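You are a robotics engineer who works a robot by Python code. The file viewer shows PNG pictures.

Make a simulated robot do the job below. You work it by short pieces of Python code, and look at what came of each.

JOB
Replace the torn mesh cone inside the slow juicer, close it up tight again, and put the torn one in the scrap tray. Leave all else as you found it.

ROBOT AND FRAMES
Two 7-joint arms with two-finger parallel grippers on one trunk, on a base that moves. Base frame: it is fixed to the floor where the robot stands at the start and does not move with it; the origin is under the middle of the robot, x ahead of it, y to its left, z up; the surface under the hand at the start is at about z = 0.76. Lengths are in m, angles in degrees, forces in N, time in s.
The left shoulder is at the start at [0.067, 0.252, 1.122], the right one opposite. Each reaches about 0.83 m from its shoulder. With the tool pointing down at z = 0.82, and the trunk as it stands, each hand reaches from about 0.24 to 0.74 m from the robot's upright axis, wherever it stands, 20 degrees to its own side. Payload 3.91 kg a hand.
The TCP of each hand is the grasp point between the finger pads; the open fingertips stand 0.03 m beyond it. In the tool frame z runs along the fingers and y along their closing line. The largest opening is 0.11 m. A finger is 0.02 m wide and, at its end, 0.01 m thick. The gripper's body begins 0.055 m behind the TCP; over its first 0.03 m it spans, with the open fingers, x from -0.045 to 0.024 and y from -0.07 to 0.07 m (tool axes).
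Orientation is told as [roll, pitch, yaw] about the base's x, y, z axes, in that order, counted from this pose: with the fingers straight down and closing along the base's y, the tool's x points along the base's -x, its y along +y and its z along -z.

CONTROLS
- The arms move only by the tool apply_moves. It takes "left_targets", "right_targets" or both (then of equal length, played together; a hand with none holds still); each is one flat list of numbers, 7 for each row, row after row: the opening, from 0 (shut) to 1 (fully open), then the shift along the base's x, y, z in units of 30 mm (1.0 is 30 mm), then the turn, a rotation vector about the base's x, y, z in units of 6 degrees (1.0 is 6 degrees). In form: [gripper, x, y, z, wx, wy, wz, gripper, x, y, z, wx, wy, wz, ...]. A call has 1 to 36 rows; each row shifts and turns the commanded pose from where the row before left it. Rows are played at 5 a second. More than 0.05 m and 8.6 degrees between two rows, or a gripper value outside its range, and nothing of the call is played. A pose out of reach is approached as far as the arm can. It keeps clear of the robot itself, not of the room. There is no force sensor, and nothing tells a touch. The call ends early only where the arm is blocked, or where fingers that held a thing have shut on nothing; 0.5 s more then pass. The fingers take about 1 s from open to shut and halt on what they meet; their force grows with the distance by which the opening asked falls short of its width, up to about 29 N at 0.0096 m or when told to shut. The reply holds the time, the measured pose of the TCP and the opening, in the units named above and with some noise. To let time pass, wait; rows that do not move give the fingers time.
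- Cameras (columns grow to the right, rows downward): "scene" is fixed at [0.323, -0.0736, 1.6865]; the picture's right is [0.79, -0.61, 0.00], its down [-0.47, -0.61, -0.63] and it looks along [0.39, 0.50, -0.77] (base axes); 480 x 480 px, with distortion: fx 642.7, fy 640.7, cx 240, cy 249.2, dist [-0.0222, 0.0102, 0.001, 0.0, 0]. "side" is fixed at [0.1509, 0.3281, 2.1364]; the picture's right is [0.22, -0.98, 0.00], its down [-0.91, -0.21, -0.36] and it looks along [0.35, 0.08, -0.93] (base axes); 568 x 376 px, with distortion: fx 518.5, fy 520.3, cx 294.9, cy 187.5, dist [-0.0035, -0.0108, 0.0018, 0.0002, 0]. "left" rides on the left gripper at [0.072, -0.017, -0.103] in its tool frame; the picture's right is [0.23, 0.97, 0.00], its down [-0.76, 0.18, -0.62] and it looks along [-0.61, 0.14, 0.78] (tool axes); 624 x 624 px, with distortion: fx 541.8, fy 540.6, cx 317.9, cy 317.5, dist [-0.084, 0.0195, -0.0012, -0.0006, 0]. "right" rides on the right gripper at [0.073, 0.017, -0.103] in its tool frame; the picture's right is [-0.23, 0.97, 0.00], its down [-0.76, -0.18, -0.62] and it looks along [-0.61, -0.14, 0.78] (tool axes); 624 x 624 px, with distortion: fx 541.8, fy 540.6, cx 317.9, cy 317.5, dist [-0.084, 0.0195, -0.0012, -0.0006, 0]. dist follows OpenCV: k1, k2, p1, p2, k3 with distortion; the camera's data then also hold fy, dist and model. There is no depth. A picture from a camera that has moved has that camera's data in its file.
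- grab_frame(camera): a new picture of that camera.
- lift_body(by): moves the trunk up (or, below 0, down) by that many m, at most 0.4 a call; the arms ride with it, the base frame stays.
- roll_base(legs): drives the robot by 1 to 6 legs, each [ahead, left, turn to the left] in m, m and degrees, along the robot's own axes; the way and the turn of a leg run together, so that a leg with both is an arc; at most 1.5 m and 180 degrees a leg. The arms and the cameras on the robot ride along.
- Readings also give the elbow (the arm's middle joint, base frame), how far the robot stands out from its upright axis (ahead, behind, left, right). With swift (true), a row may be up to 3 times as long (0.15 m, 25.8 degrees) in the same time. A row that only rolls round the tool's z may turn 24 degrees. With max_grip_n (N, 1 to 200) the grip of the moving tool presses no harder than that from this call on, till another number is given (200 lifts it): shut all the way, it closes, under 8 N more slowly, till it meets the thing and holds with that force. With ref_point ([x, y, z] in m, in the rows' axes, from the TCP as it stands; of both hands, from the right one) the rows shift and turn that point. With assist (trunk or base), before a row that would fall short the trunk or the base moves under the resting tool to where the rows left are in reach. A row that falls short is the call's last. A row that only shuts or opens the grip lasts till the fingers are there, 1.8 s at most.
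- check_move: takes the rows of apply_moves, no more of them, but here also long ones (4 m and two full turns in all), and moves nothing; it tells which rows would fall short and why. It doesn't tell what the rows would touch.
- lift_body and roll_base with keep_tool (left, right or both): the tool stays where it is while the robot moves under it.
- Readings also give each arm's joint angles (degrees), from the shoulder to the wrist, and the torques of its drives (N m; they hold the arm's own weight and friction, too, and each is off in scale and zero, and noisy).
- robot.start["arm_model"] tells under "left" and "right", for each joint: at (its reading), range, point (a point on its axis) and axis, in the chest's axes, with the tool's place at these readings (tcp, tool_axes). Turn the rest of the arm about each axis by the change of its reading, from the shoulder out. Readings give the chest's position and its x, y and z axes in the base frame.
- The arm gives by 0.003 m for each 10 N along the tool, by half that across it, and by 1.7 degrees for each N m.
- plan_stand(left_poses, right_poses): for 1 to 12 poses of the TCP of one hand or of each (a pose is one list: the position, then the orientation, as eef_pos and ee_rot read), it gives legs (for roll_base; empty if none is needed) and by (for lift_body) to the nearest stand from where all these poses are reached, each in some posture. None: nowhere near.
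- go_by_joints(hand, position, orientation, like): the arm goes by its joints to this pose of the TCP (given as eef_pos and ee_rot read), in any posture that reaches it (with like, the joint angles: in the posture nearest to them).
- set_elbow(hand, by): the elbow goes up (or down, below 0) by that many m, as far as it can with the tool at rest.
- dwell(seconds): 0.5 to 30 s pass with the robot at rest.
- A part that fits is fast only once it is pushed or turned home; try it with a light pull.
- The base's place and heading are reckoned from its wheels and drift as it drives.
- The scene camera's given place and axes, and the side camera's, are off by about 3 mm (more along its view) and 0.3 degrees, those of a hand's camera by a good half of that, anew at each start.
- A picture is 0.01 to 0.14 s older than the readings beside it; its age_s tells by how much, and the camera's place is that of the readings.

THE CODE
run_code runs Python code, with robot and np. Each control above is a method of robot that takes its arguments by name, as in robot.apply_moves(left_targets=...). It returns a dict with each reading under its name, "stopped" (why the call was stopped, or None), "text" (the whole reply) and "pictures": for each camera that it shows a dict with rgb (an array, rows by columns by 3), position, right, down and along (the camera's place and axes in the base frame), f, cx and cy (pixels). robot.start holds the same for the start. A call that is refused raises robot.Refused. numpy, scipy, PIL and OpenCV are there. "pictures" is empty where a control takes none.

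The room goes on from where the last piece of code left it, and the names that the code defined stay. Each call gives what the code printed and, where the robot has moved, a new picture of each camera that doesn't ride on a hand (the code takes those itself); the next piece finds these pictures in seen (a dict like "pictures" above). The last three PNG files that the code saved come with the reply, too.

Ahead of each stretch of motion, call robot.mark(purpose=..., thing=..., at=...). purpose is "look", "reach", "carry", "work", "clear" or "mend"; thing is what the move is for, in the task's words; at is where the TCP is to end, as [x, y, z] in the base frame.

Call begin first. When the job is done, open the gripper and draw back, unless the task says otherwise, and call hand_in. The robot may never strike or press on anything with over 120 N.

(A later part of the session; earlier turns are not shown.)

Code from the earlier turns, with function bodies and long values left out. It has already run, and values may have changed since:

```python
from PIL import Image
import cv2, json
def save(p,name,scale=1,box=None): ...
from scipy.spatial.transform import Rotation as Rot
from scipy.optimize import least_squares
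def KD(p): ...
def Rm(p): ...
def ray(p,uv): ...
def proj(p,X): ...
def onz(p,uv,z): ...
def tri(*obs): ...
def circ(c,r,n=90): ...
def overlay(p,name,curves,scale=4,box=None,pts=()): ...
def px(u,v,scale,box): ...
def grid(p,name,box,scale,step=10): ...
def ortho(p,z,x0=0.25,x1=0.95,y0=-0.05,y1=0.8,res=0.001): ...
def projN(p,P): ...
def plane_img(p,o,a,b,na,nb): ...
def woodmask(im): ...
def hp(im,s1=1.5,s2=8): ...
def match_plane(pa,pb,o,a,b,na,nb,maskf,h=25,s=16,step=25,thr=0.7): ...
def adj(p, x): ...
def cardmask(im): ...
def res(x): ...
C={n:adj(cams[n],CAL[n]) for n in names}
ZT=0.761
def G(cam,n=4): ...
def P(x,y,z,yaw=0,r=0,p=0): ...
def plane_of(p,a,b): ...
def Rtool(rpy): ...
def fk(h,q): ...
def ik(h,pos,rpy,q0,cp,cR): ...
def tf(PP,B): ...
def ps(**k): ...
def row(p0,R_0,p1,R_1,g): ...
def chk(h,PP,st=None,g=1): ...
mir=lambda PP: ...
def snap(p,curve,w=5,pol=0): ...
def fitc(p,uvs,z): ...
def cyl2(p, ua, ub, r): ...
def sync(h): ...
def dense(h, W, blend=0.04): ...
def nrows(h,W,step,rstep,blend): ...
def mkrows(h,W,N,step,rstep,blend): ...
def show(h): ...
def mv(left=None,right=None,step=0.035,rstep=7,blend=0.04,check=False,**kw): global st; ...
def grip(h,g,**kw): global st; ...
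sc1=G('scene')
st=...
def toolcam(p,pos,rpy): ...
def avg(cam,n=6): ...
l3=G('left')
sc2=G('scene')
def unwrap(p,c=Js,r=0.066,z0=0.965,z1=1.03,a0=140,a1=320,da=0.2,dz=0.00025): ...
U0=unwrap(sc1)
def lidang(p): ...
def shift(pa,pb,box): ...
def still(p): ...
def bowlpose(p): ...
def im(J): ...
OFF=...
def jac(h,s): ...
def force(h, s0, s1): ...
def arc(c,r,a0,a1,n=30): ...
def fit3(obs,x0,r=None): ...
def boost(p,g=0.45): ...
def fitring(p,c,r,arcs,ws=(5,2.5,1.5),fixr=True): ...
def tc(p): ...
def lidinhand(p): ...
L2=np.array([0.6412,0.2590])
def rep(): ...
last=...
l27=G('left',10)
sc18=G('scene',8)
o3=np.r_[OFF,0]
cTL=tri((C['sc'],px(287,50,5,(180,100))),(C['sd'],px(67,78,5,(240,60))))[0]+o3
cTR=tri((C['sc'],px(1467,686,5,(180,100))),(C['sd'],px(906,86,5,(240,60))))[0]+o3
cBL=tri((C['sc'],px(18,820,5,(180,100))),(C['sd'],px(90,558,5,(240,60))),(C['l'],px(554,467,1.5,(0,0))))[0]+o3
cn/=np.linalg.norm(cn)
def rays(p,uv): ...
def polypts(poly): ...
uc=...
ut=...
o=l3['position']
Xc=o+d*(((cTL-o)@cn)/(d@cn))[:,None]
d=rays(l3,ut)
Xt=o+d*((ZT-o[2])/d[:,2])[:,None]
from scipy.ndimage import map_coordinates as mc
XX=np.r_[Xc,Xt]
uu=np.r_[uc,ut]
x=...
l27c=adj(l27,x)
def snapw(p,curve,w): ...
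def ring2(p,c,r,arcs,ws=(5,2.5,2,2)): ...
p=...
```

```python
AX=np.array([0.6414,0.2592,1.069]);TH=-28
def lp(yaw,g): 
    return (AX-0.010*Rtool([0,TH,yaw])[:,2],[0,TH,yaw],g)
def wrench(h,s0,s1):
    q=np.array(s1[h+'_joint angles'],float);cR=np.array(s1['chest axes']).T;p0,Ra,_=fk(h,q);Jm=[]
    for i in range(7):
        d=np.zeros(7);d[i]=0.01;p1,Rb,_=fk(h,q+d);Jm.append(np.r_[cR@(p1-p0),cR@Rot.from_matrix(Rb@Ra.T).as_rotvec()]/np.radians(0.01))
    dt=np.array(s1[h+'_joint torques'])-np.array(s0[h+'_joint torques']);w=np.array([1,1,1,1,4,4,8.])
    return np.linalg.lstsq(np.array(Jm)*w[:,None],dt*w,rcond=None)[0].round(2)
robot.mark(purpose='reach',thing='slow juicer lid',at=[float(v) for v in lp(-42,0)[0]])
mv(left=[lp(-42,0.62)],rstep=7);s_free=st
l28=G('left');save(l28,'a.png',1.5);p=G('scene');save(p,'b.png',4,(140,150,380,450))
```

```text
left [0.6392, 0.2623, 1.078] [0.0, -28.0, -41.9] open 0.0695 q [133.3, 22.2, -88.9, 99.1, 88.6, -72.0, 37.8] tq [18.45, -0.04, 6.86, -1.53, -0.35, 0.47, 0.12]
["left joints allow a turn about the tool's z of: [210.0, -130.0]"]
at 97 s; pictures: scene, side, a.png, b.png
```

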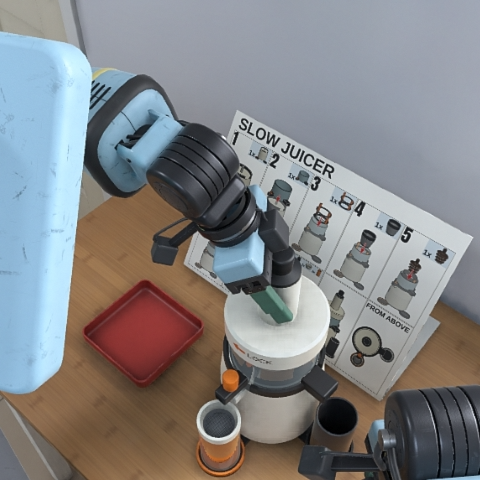

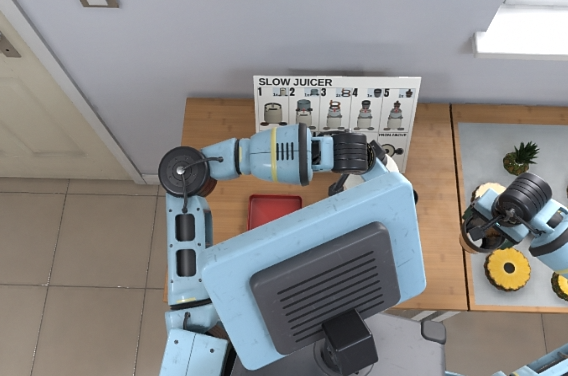

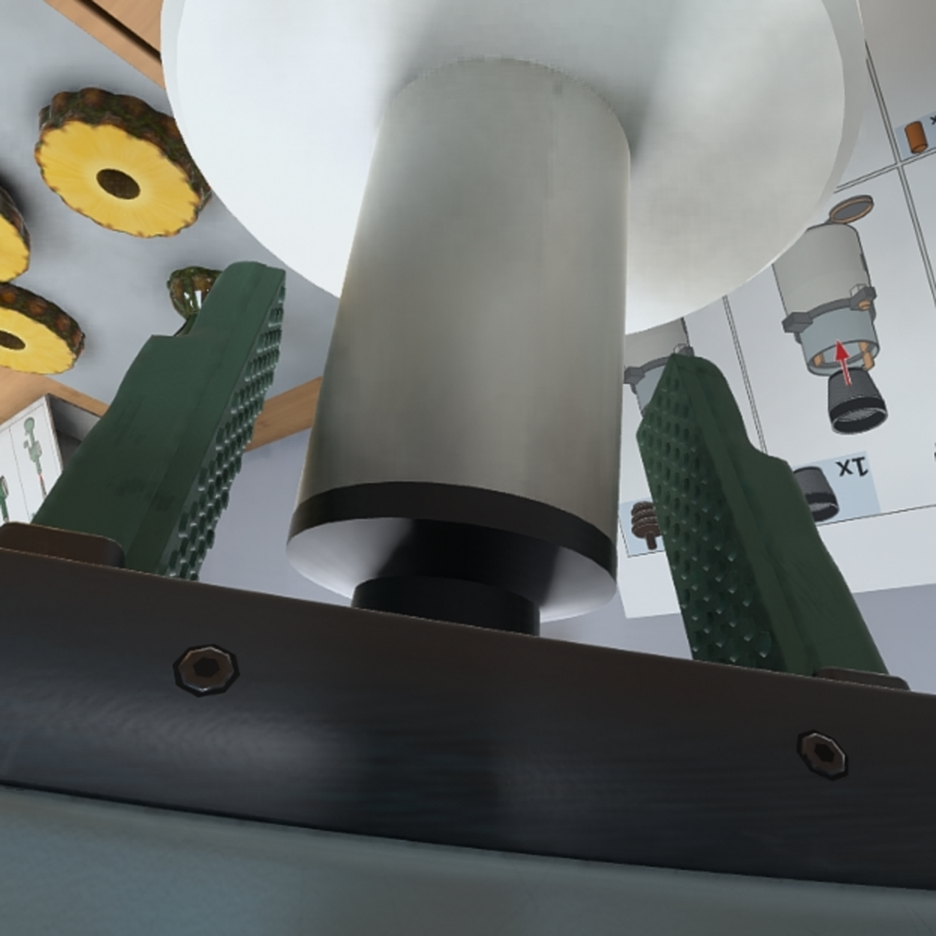

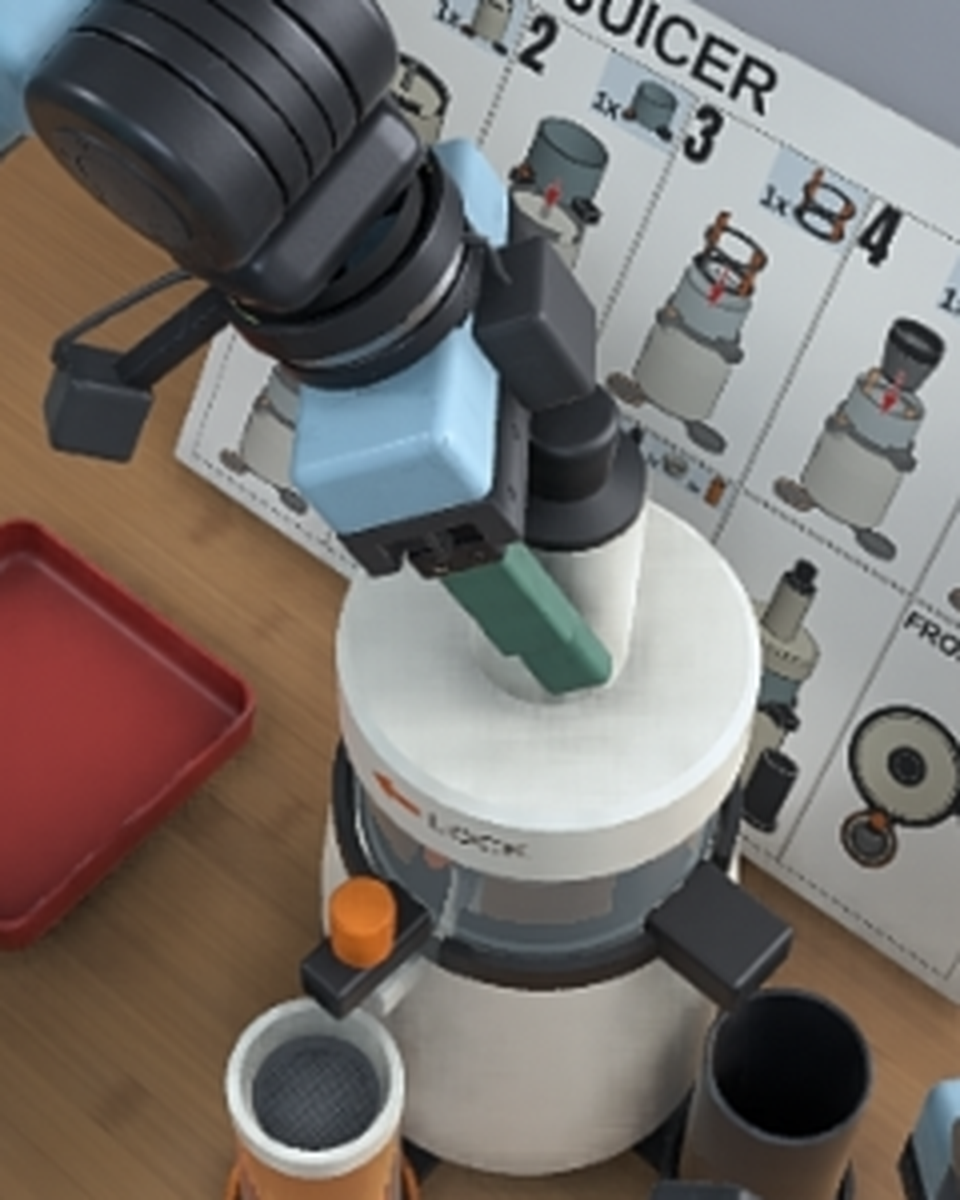

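```python
robot.mark(purpose='work',thing='slow juicer lid',at=[float(v) for v in lp(-47,0)[0]])
grip('left',0);print(wrench('left',s_free,st))
AX=AX+[0,0,-0.0007]
mv(left=[lp(-46.5,0)],rstep=1.5);p=rep();print(wrench('left',s_free,st))
Image.fromarray(np.vstack([U0,unwrap(sc18),unwrap(p)])).save('a.png')
```

```text
left [0.639, 0.2621, 1.0782] [0.0, -28.0, -41.9] open 0.0495 q [133.3, 22.2, -88.9, 99.1, 88.6, -72.0, 37.9] tq [18.26, 0.2, 7.68, -1.64, -0.43, 0.44, 0.01]
[ 0.33  0.59  0.71 -0.02  0.05 -0.15]
left [0.6397, 0.262, 1.078] [0.0, -28.1, -45.5] open 0.0495 q [132.4, 22.7, -88.1, 98.5, 89.8, -71.6, 33.1] tq [16.16, 0.7, 6.77, -0.12, -0.09, 0.07, -0.44]
["left joints allow a turn about the tool's z of: [200.0, -140.0]"]
   lid (10.6, 1.25, 0.86) ('bowl turn,dz', array([-2.6,  1.7])) cup (0.0, 0.0, 1.0) F [-1.8  1.4 -2.4]
[-3.61  5.46 -3.65 -0.71 -0.48 -0.72]
at 100 s; pictures: scene, side, a.png
```

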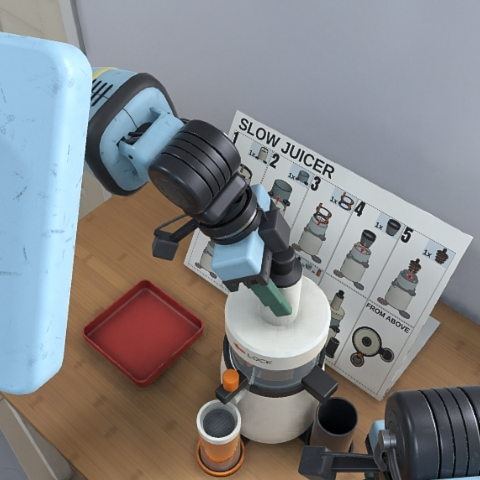

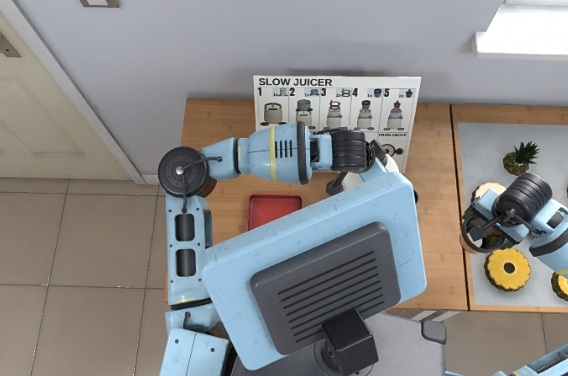

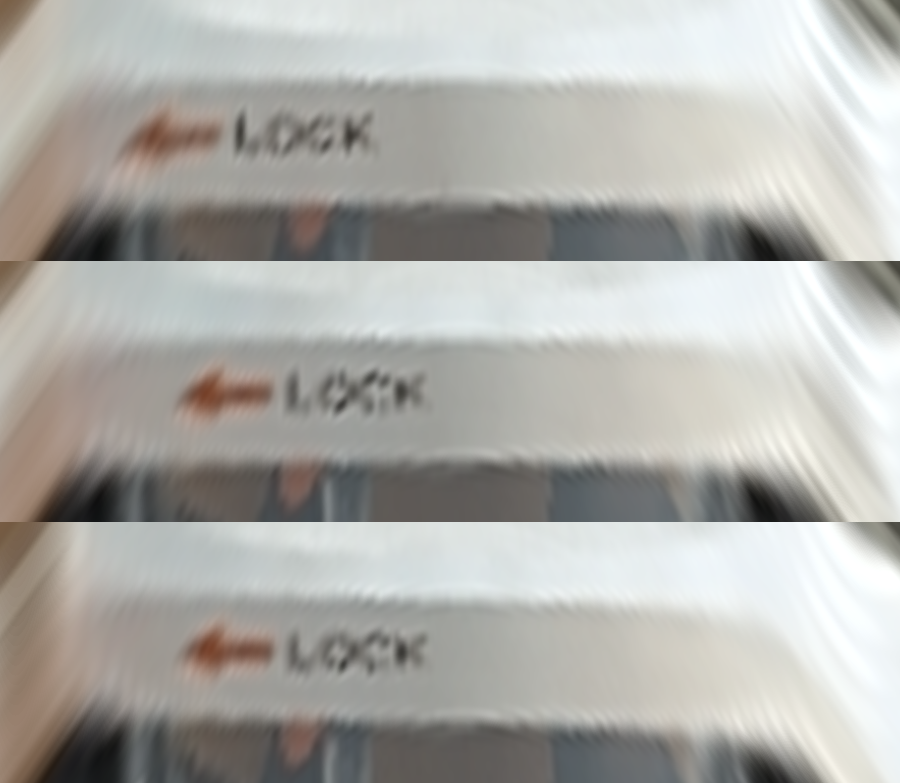

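```python
mv(left=[lp(-51,0)],rstep=1.5);p=rep();print(wrench('left',s_free,st))
Image.fromarray(np.vstack([U0,unwrap(sc18),unwrap(p)])).save('a.png');l29=G('left');save(l29,'b.png',1.5)
```

```text
left [0.6395, 0.2614, 1.0785] [0.1, -28.0, -50.3] open 0.049 q [131.4, 23.2, -87.1, 97.8, 91.4, -71.1, 26.9] tq [15.4, 0.72, 6.09, -1.12, -0.03, 0.08, -0.21]
["left joints allow a turn about the tool's z of: [190.0, -150.0]"]
   lid (10.6, 1.25, 0.85) ('bowl turn,dz', array([-2.5,  1.8])) cup (0.0, 0.0, 1.0) F [-0.6  0.9 -4.1]
[-0.01  3.49 -4.47 -0.55  0.15 -0.62]
at 101 s; pictures: scene, side, a.png, b.png
```

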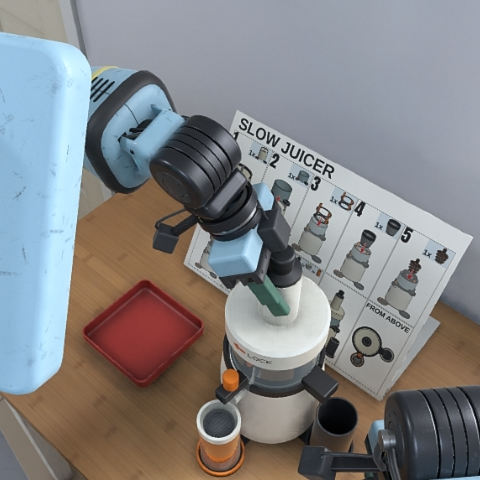

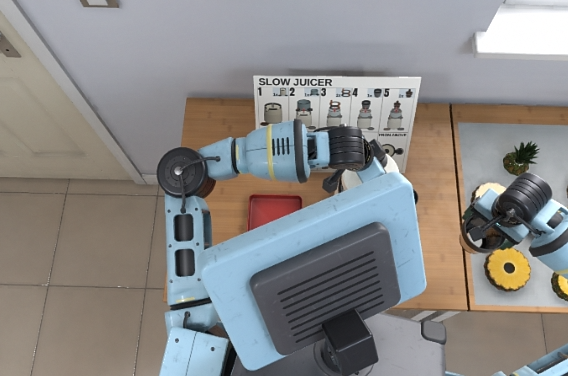

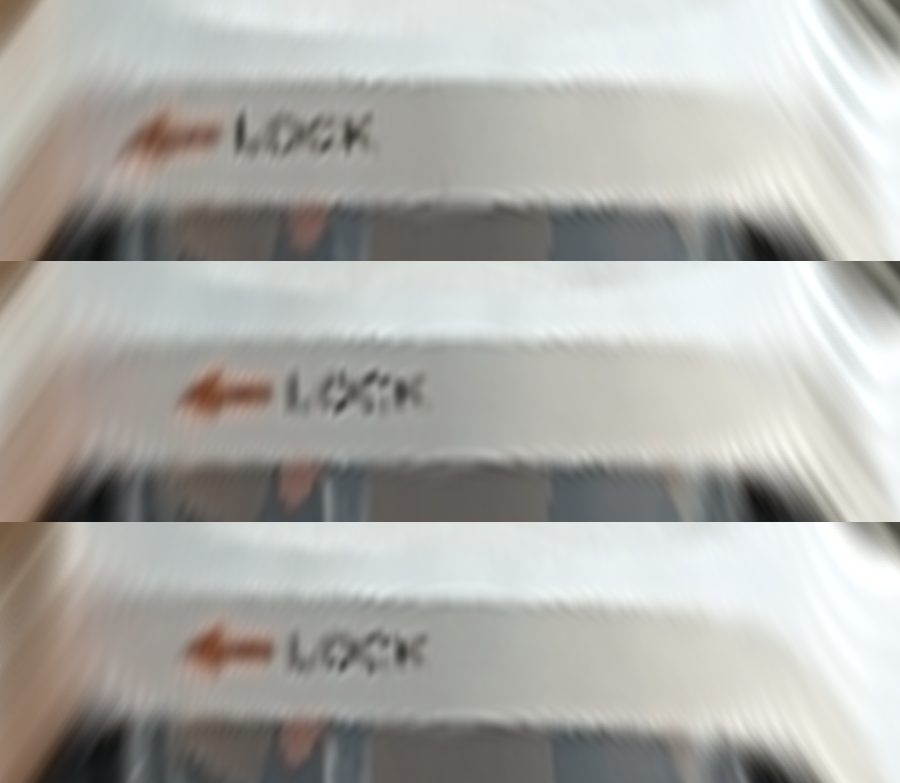

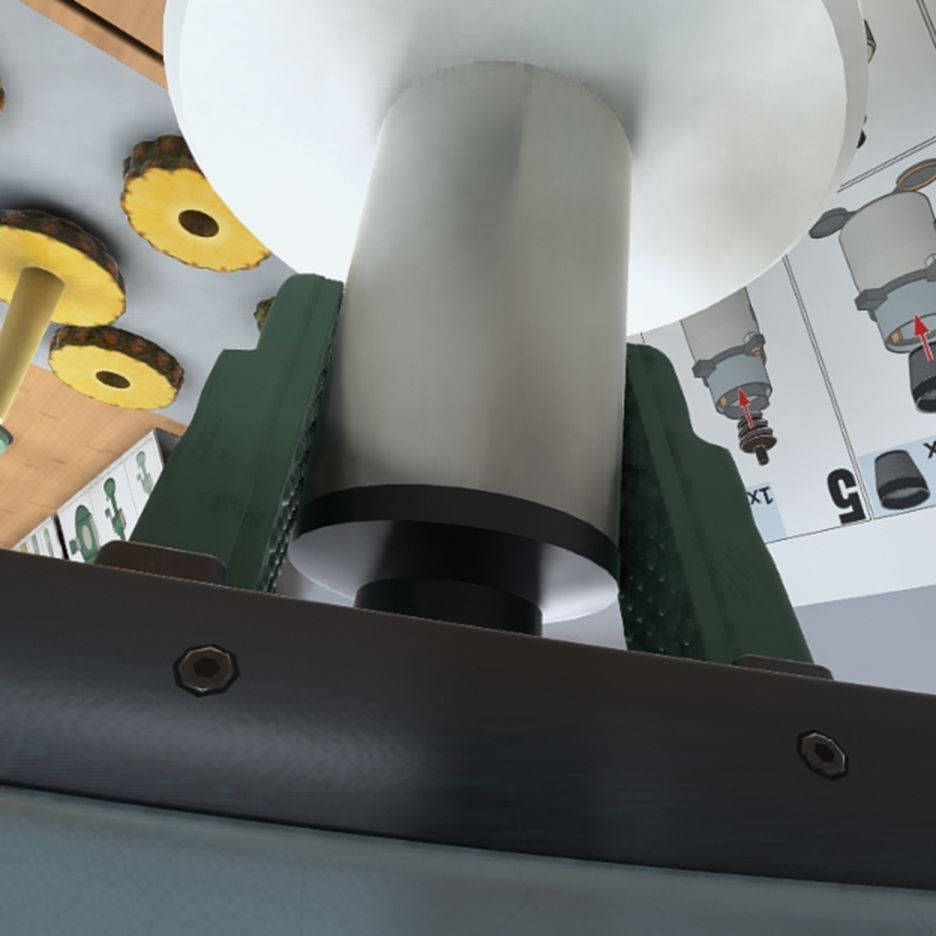

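```python
mv(left=[lp(-56,0)],rstep=1.7);p=rep();print(wrench('left',s_free,st))
Image.fromarray(np.vstack([U0,unwrap(sc18),unwrap(p)])).save('a.png')
```

```text
left [0.6397, 0.2618, 1.0784] [0.0, -28.0, -55.3] open 0.0484 q [131.9, 23.6, -87.3, 96.7, 94.5, -70.3, 20.2] tq [15.53, -1.11, 6.07, 0.06, 0.14, 0.0, -0.31]
["left joints allow a turn about the tool's z of: [190.0, -150.0]"]
   lid (10.6, 1.25, 0.85) ('bowl turn,dz', array([-2.5,  1.8])) cup (0.0, 0.0, 1.0) F [-2.7 -0.4 -4.5]
[-2.41  0.65 -4.59 -0.06 -0.06 -0.48]
at 102 s; pictures: scene, side, a.png
```

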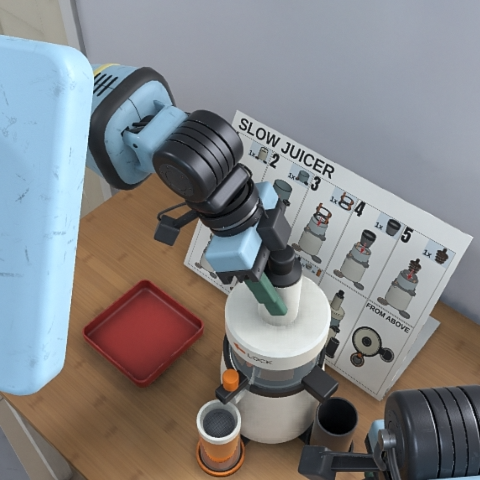

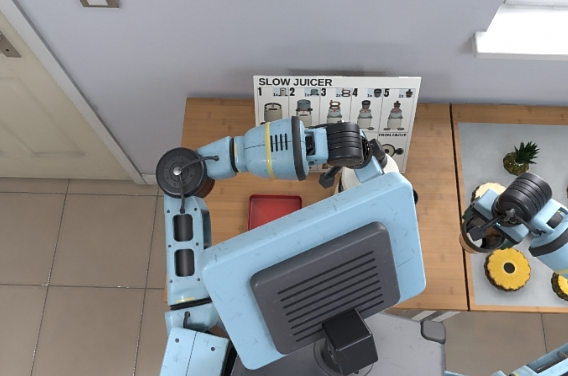

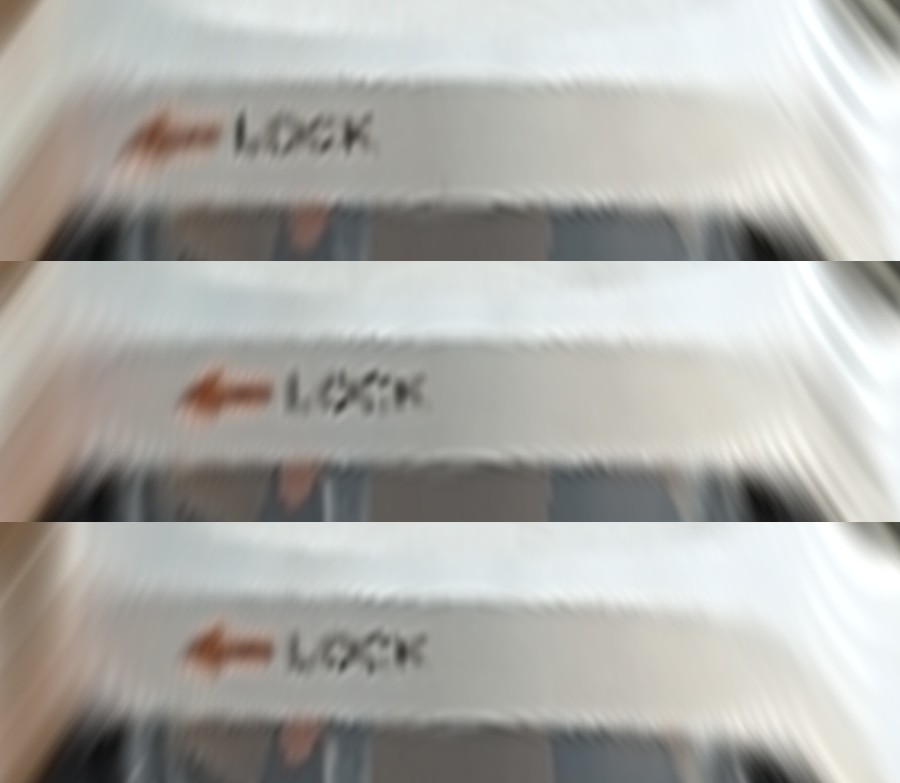

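```python
mv(left=[lp(-61.5,0)],rstep=1.9);p=rep();print(wrench('left',s_free,st))
Image.fromarray(np.vstack([U0,unwrap(sc18),unwrap(p)])).save('a.png')
```

```text
left [0.64, 0.2625, 1.078] [-0.1, -28.0, -59.7] open 0.0491 q [130.7, 23.8, -86.1, 95.7, 96.0, -70.4, 14.3] tq [16.14, 0.29, 6.47, -0.35, 0.16, 0.02, -0.84]
["left joints allow a turn about the tool's z of: [180.0, -160.0]"]
   lid (10.8, 2.0, 0.79) ('bowl turn,dz', array([-2.8,  1.6])) cup (0.0, 0.0, 1.0) F [-2.8  1.2 -2.7]
[-1.01  4.42 -3.09 -0.56  0.21 -1.34]
at 103 s; pictures: scene, side, a.png
```

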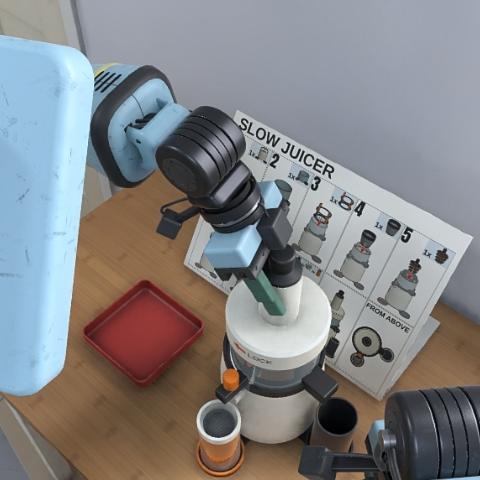

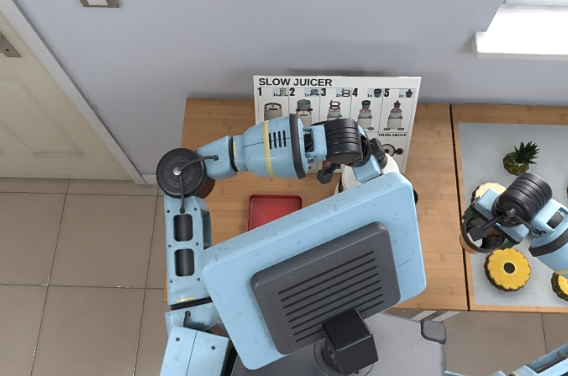

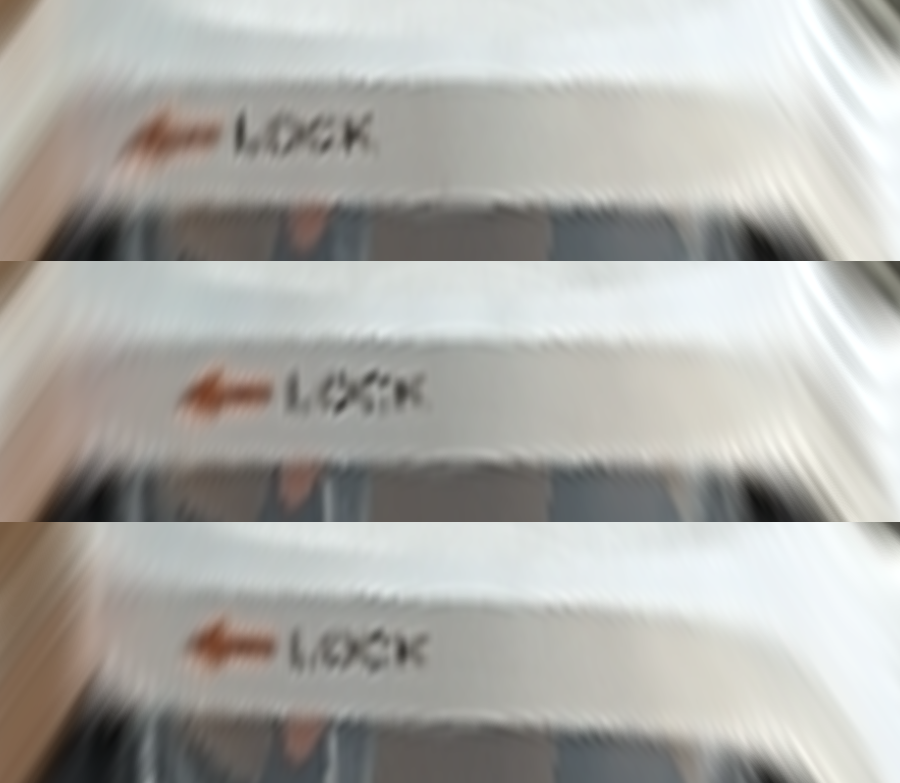

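```python
robot.mark(purpose='clear',thing='slow juicer lid',at=[0.52,0.76,1.08])
grip('left',0.85)
p=rep()
TC=np.array([0.551,0.478])
LW=[([0.59,0.34,1.14],[0,-25,-55],1),([0.54,0.55,1.12],[0,-10,-25],1),([0.52,0.76,1.08],[0,0,0],1)]
for T in (TC,TC-[0.008,0.018]):
    RW=[([0.46,0.11,1.03],[0,0,-10],0),([0.44,0.32,1.01],[0,0,25],0),([*T,0.93],[0,0,45],0),([*T,0.87],[0,0,45],0)]
    mv(left=LW,right=RW,step=0.035,check=True)
print(ps(right_poses=[P(*TC,0.87,45),P(*TC,0.95,45)]))
cp=np.array(st['chest position']);cR=np.array(st['chest axes']).T
for dy in (0,0.10,0.15):
    q=np.array(st['right_joint angles'],float)
    for w in RW[:2]+[([*TC,0.93],[0,0,45]),([*TC,0.87],[0,0,45])]:
        q,e,el=ik('right',w[0],w[1],q,cp+[0,dy,0],cR);print(dy,np.round(q),round(e,1),el)
```

```text
left [0.6404, 0.2634, 1.0761] [0.0, -27.9, -61.5] open 0.0937 q [130.3, 23.8, -85.9, 95.4, 96.7, -70.6, 12.2] tq [17.93, -0.71, 8.04, -1.13, -0.1, 0.5, -0.04]
   lid (10.8, 1.75, 0.79) ('bowl turn,dz', array([-2.8,  1.6])) cup (0.0, 0.0, 1.0) F [-1.4 -0.7  0.5]
CHECK 19 right hand would fall short: row 16, 17 (row 16: the arm would meet the robot's body; short by 0.031 m and 3.0 degrees; no clear posture reaches the last pose from here; it does with the base 0.071 m ahead and 0.071 to the left; it does with the tool turned by [15.0, 0.0, 0.0] degrees about the base axes; with assist the robot looks for a place from which the rows are in reach)
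CHECK 19 right hand would fall short: row 16, 17 (row 16: the arm would meet the robot's body; short by 0.01 m and 1.0 degrees; no clear posture reaches the last pose from here; it does with the base 0.071 m ahead and 0.071 to the left; it does with the tool turned by [11.0, 11.0, 0.0] degrees about the base axes; with assist the robot looks for a place from which the rows are in reach)
legs: [[0.075, 0.075, 0.0]] by: 0.0
0 [136.  44. -90. 131. -72.  91. -82.] 0.0 [ 0.4201 -0.1958  1.2057]
0 [132.   4. -89. 110. -76.  87. -99.] 0.0 [0.4954 0.0164 1.2073]
0 [ 117.  -20.  -90.   62.  -91.   86. -143.] 17.7 [0.4744 0.1538 1.1207]
0 [ 108.  -20.  -90.   61. -100.   85. -144.] 18.7 [0.47   0.1538 1.0731]
0.1 [136.  63. -90. 135. -73.  96. -98.] 0.0 [ 0.3389 -0.1713  1.1811]
0.1 [ 132.   22.  -89.  125.  -75.   88. -102.] 0.0 [0.4811 0.0141 1.2036]
0.1 [ 123.   -6.  -96.   81.  -84.   84. -139.] 0.0 [0.499  0.175  1.1485]
0.1 [ 117.   -7. -101.   79.  -89.   79. -139.] 0.0 [0.499  0.1789 1.116 ]
0.15 [ 137.   72.  -91.  134.  -74.   98. -107.] 0.0 [ 0.2948 -0.1453  1.1669]
0.15 [ 132.   32.  -89.  131.  -75.   89. -106.] 0.0 [0.4606 0.012  1.1992]
0.15 [ 123.    3.  -96.   91.  -85.   84. -138.] 0.0 [0.5047 0.1742 1.1497]
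0.15 [ 117.    2. -101.   89.  -90.   79. -138.] 0.0 [0.5053 0.1781 1.1172]
at 104 s; pictures: scene, side
```

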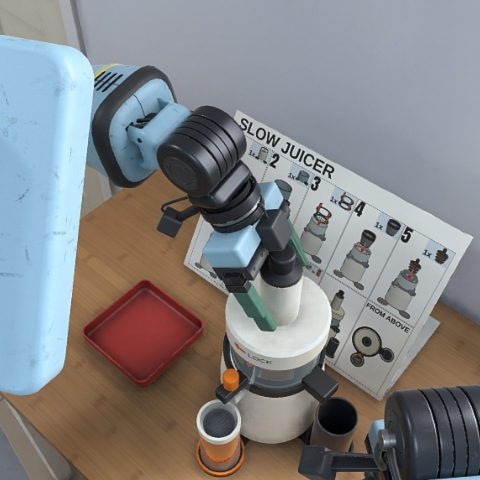

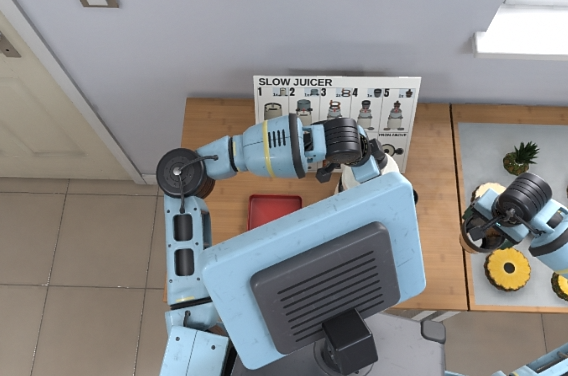

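```python
sd1=G('side');bx=np.array([0.105,0.26])
sq=lambda z,a=0.296,b=0.296:np.array([[bx[0]+i*a,bx[1]+j*b,z] for i,j in ((-0.2,1),(1,1),(1,-1),(-0.2,-1))])
overlay(sd1,'a.png',[sq(0.1),sq(0.25),circ([0.3145,0.696,0],0.025)],4,(150,250,500,376))
def rel(W,d):
    return [([w[0][0]-d[0],w[0][1]-d[1],w[0][2]],w[1],w[2]) for w in W]
for d in ((0,0.05),(0,0.07),(0.0,0.09)):
    RW=[([0.46,0.14,1.03],[0,0,-10],0),([0.44,0.32,1.01],[0,0,10],0),([*(TC-[0.005,0.005]),0.93],[0,0,25],0),([*(TC-[0.005,0.005]),0.868],[0,0,25],0)]
    print(d);mv(left=LW,right=rel(RW,d),step=0.035,check=True)
```

```text
(0, 0.05)
CHECK 18 every row is in reach
(0, 0.07)
CHECK 18 every row is in reach
(0.0, 0.09)
CHECK 17 every row is in reach
at 104 s; pictures: scene, side, a.png
```

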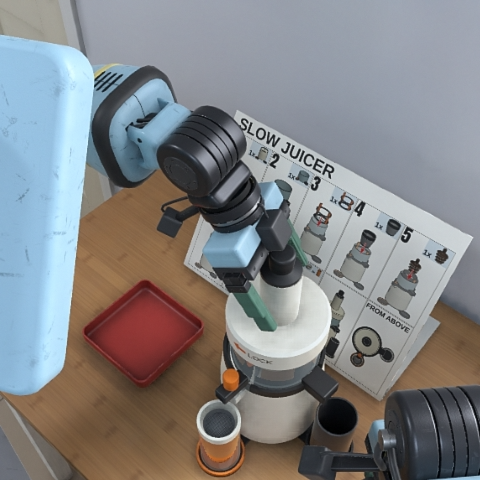

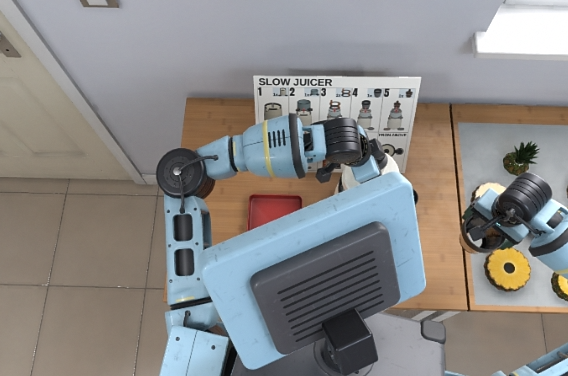

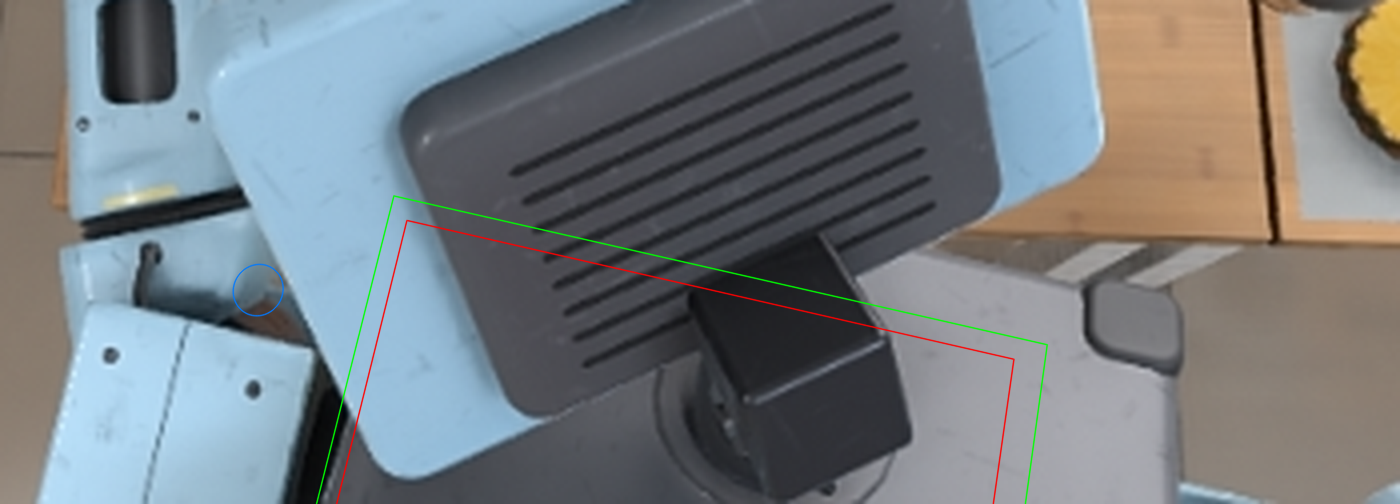

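```python
TP=TC-[0.004,0.003]
robot.mark(purpose='carry',thing='torn mesh cone',at=[*map(float,TP),0.87])
LW=[([0.60,0.335,1.13],[0,-27,-60],1),([0.55,0.53,1.12],[0,-12,-30],1),([0.52,0.69,1.08],[0,0,-10],1)]
ok=mv(left=LW,right=[([0.47,0.07,1.035],[0,0,-20],0),([0.445,0.20,1.02],[0,0,-10],0)],step=0.035,blend=0.04)
if ok:
    sc19=G('scene');still(sc19);print(bowlpose(sc19))
    st=robot.roll_base(legs=[[0,0.08,0]]);print(st['stopped'],st['robot x, y, heading']);sync('left');sync('right');show('right')
    if not st['stopped']:
        mv(right=[([0.47,0.38,1.0],[0,0,0],0),([*TP,0.95],[0,0,10],0),([*TP,0.91],[0,0,10],0)],step=0.03,blend=0.04)
        print(st['right_elbow'])
        r8=G('right');overlay(r8,'a.png',[circ([*TP,0.765],0.032),circ([*TP,0.765],0.047)],1.5)
    save(sc19,'b.png',4,(160,200,400,480))
```

```text
left [0.5199, 0.6875, 1.0786] [-0.2, 0.1, -10.1] open 0.1078 q [139.2, 77.0, -89.1, 110.6, 102.9, -108.7, 25.8] tq [9.98, -5.74, 6.6, -0.46, -0.11, 0.01, 0.08]
right [0.4464, 0.1991, 1.021] [0.0, -0.1, -10.3] open 0.0908 q [134.9, 26.2, -90.1, 126.3, -73.1, 87.0, -70.2] tq [13.21, 0.57, 8.08, -1.37, -0.26, -0.21, -0.2]
["left joints allow a turn about the tool's z of: [190.0, -140.0]", "right joints allow a turn about the tool's z of: [260.0, -100.0]"]
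lid (66.2, 8.5, 0.32) plug (6.0, -1.25, 0.12) spout (6.0, -6.0, 0.24) cup (-2.0, 6.0, 0.14) pulp (6.0, -6.0, 0.1)
('bowl turn,dz', array([4.3, 8.7]), array([-0.02,  0.58, -2.15, -1.14]))
None [0.1013, 0.3459, -0.2]
right [0.4457, 0.2823, 1.0207] [-0.2, -0.1, -10.2] open 0.0908 q [134.8, 26.2, -90.1, 126.4, -73.2, 87.0, -70.2] tq [13.87, 0.53, 7.78, -1.64, -0.19, -0.03, -0.13]
right [0.5494, 0.4746, 0.9092] [0.2, 0.3, 10.0] open 0.0908 q [120.6, -8.9, -98.4, 77.0, -84.9, 81.9, -104.8] tq [17.17, 0.17, 8.66, -0.09, -0.23, -0.13, -0.1]
["right joints allow a turn about the tool's z of: [280.0, -60.0]"]
[0.4933, 0.1714, 1.141]
at 111 s; pictures: scene, side, a.png, b.png
```

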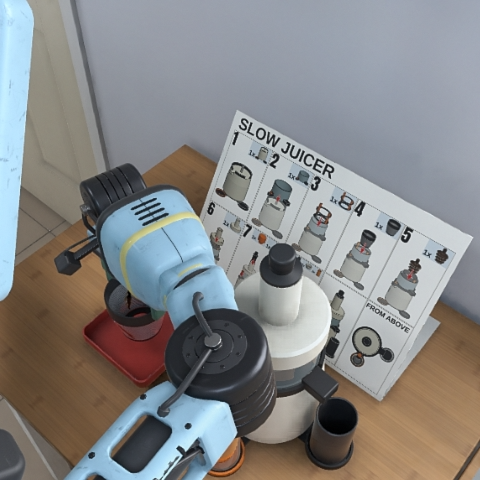

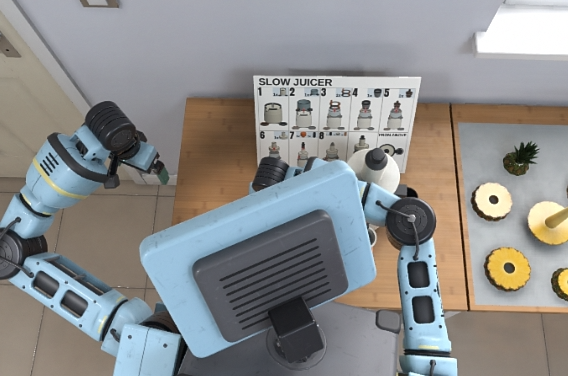

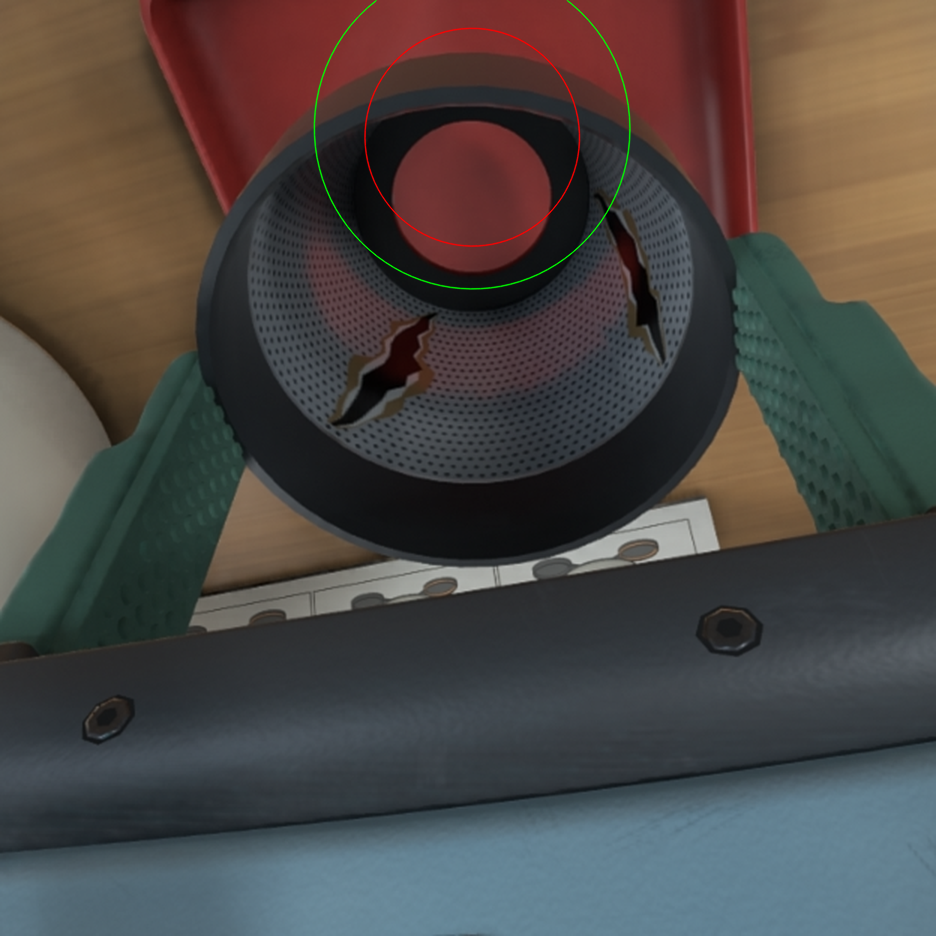

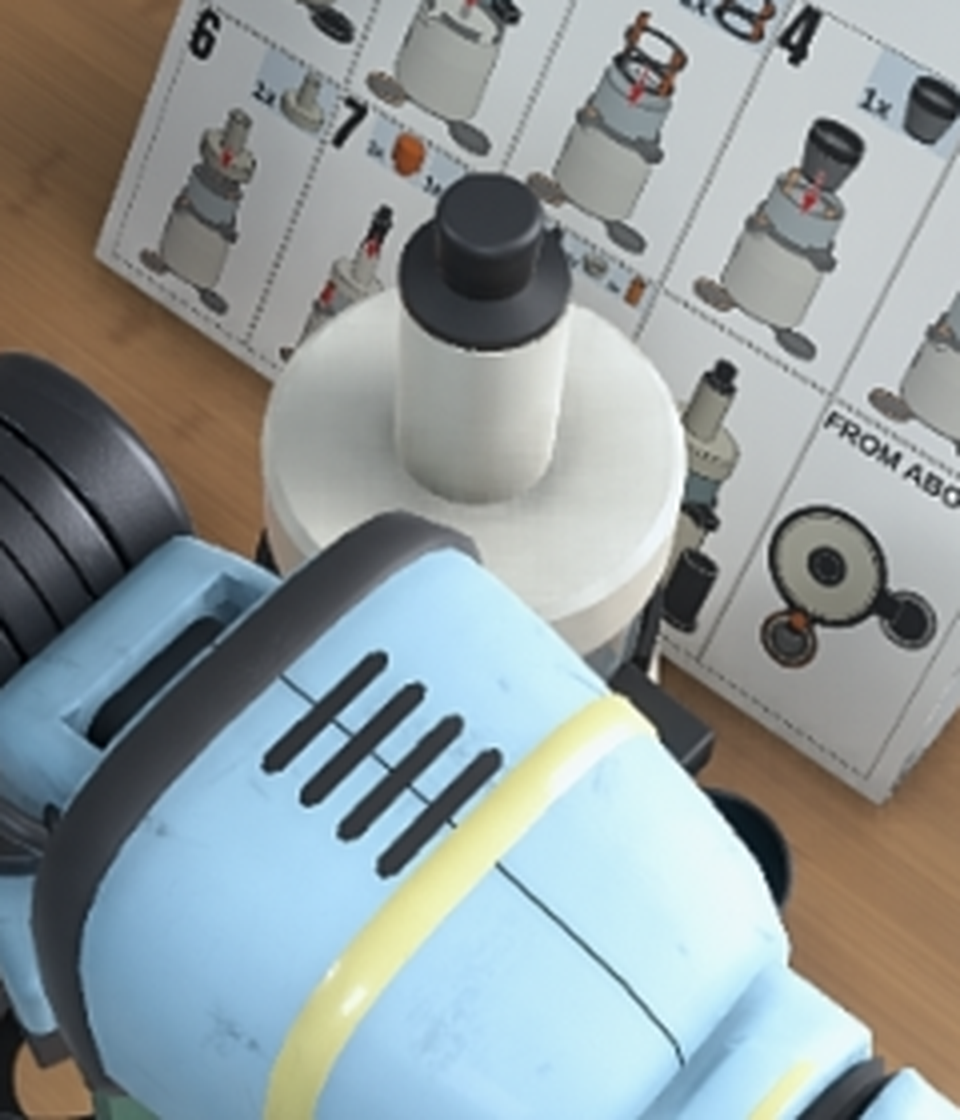

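```python
mv(right=[([*TP,0.876],[0,0,10],0)],step=0.015);s_free=st
for z in (0.870,0.8675,0.865,0.863):
    mv(right=[([*TP,z],[0,0,10],0)],step=0.005)
    F=force('right',s_free,st);print(z,F)
    if F[2]<-3: break
r9=G('right');save(r9,'a.png',1.2)
```

```text
right [0.5482, 0.4733, 0.8776] [0.2, 0.3, 10.0] open 0.0908 q [117.6, -9.0, -100.8, 76.9, -87.3, 79.3, -104.5] tq [16.4, -0.1, 8.19, -0.23, -0.28, -0.2, -0.21]
["right joints allow a turn about the tool's z of: [270.0, -60.0]"]
right [0.5483, 0.4719, 0.8721] [0.1, 0.2, 10.0] open 0.0908 q [117.2, -9.1, -101.2, 76.5, -87.7, 79.0, -104.6] tq [14.96, -0.49, 7.17, -0.29, -0.34, -0.17, -0.08]
["right joints allow a turn about the tool's z of: [270.0, -60.0]"]
0.87 [ 0.0023  0.2266 -3.6338]
at 112 s; pictures: scene, side, a.png
```

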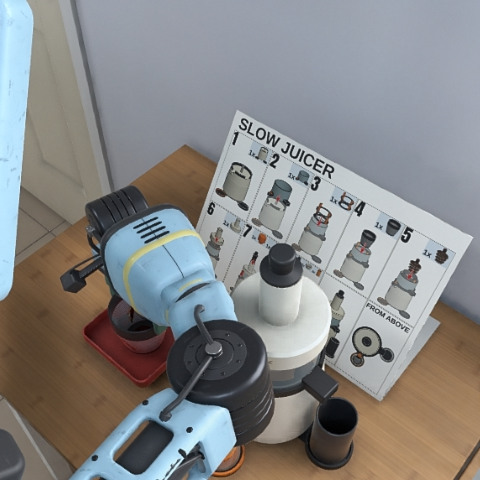

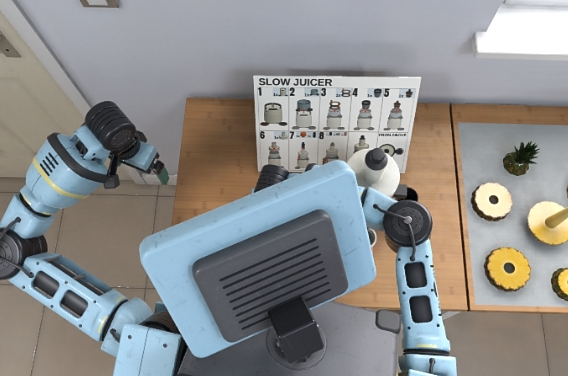

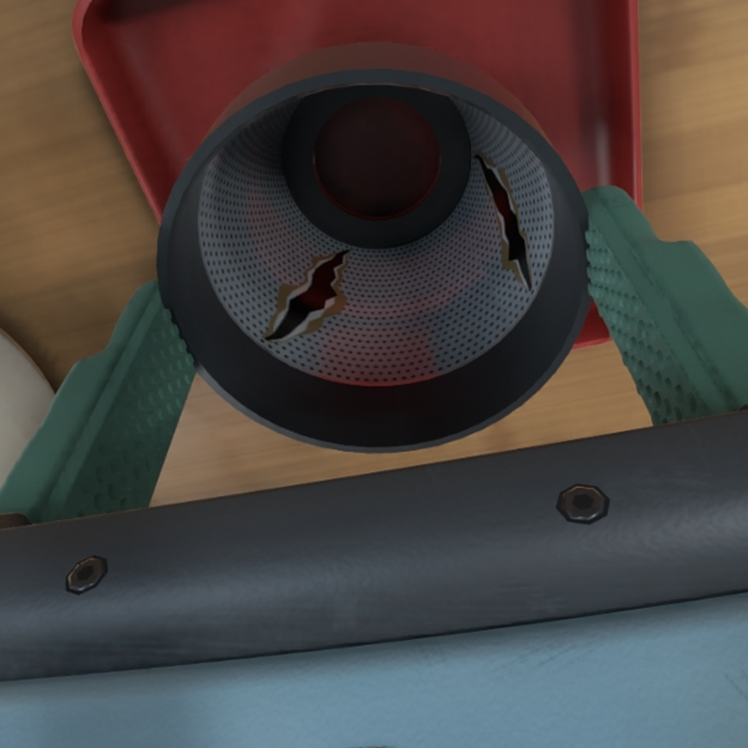

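```python
robot.mark(purpose='clear',thing='torn mesh cone',at=[0.47,0.03,1.03])
grip('right',1)
mv(right=[([*TP,0.95],[0,0,10],1),([0.46,0.36,1.01],[0,0,5],1),([0.45,0.2,1.03],[0,0,0],1),([0.47,0.03,1.03],[0,0,0],1)],step=0.037,blend=0.035)
scF=G('scene');still(scF);print(bowlpose(scF),'pusher',shift(sc1,scF,(256,240,306,292)),'tray',shift(sc1,scF,(100,355,180,390)),'card',shift(sc1,scF,(230,110,340,190)))
Image.fromarray(np.hstack([sc1['rgb'][150:480,60:400],scF['rgb'][150:480,60:400]])).resize((1836,891),Image.LANCZOS).save('a.png')
```

```text
right [0.5492, 0.4727, 0.8705] [0.0, 0.0, 9.8] open 0.1099 q [117.1, -9.0, -101.4, 76.8, -87.9, 78.8, -104.3] tq [16.2, 0.16, 8.3, 0.38, -0.15, -0.14, -0.17]
right [0.4679, 0.0275, 1.0288] [0.3, 0.0, -0.1] open 0.1099 q [131.6, 73.4, -86.3, 131.4, -75.4, 99.9, -120.6] tq [9.49, -3.08, 7.33, -1.01, -0.21, 0.0, -0.09]
["right joints allow a turn about the tool's z of: [290.0, -50.0]"]
lid (10.8, 1.75, 0.79) plug (-2.0, -2.75, 0.89) spout (-1.25, 2.0, 0.84) cup (0.0, 0.0, 0.98) pulp (0.0, -1.25, 0.73)
('bowl turn,dz', array([-2.7,  1.2]), array([ 0.03,  0.16, -0.49, -0.29])) pusher (0.25, -0.25, 0.99) tray (0.25, 0.25, 0.52) card (0.0, 0.0, 0.97)
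at 117 s; pictures: scene, side, a.png
```

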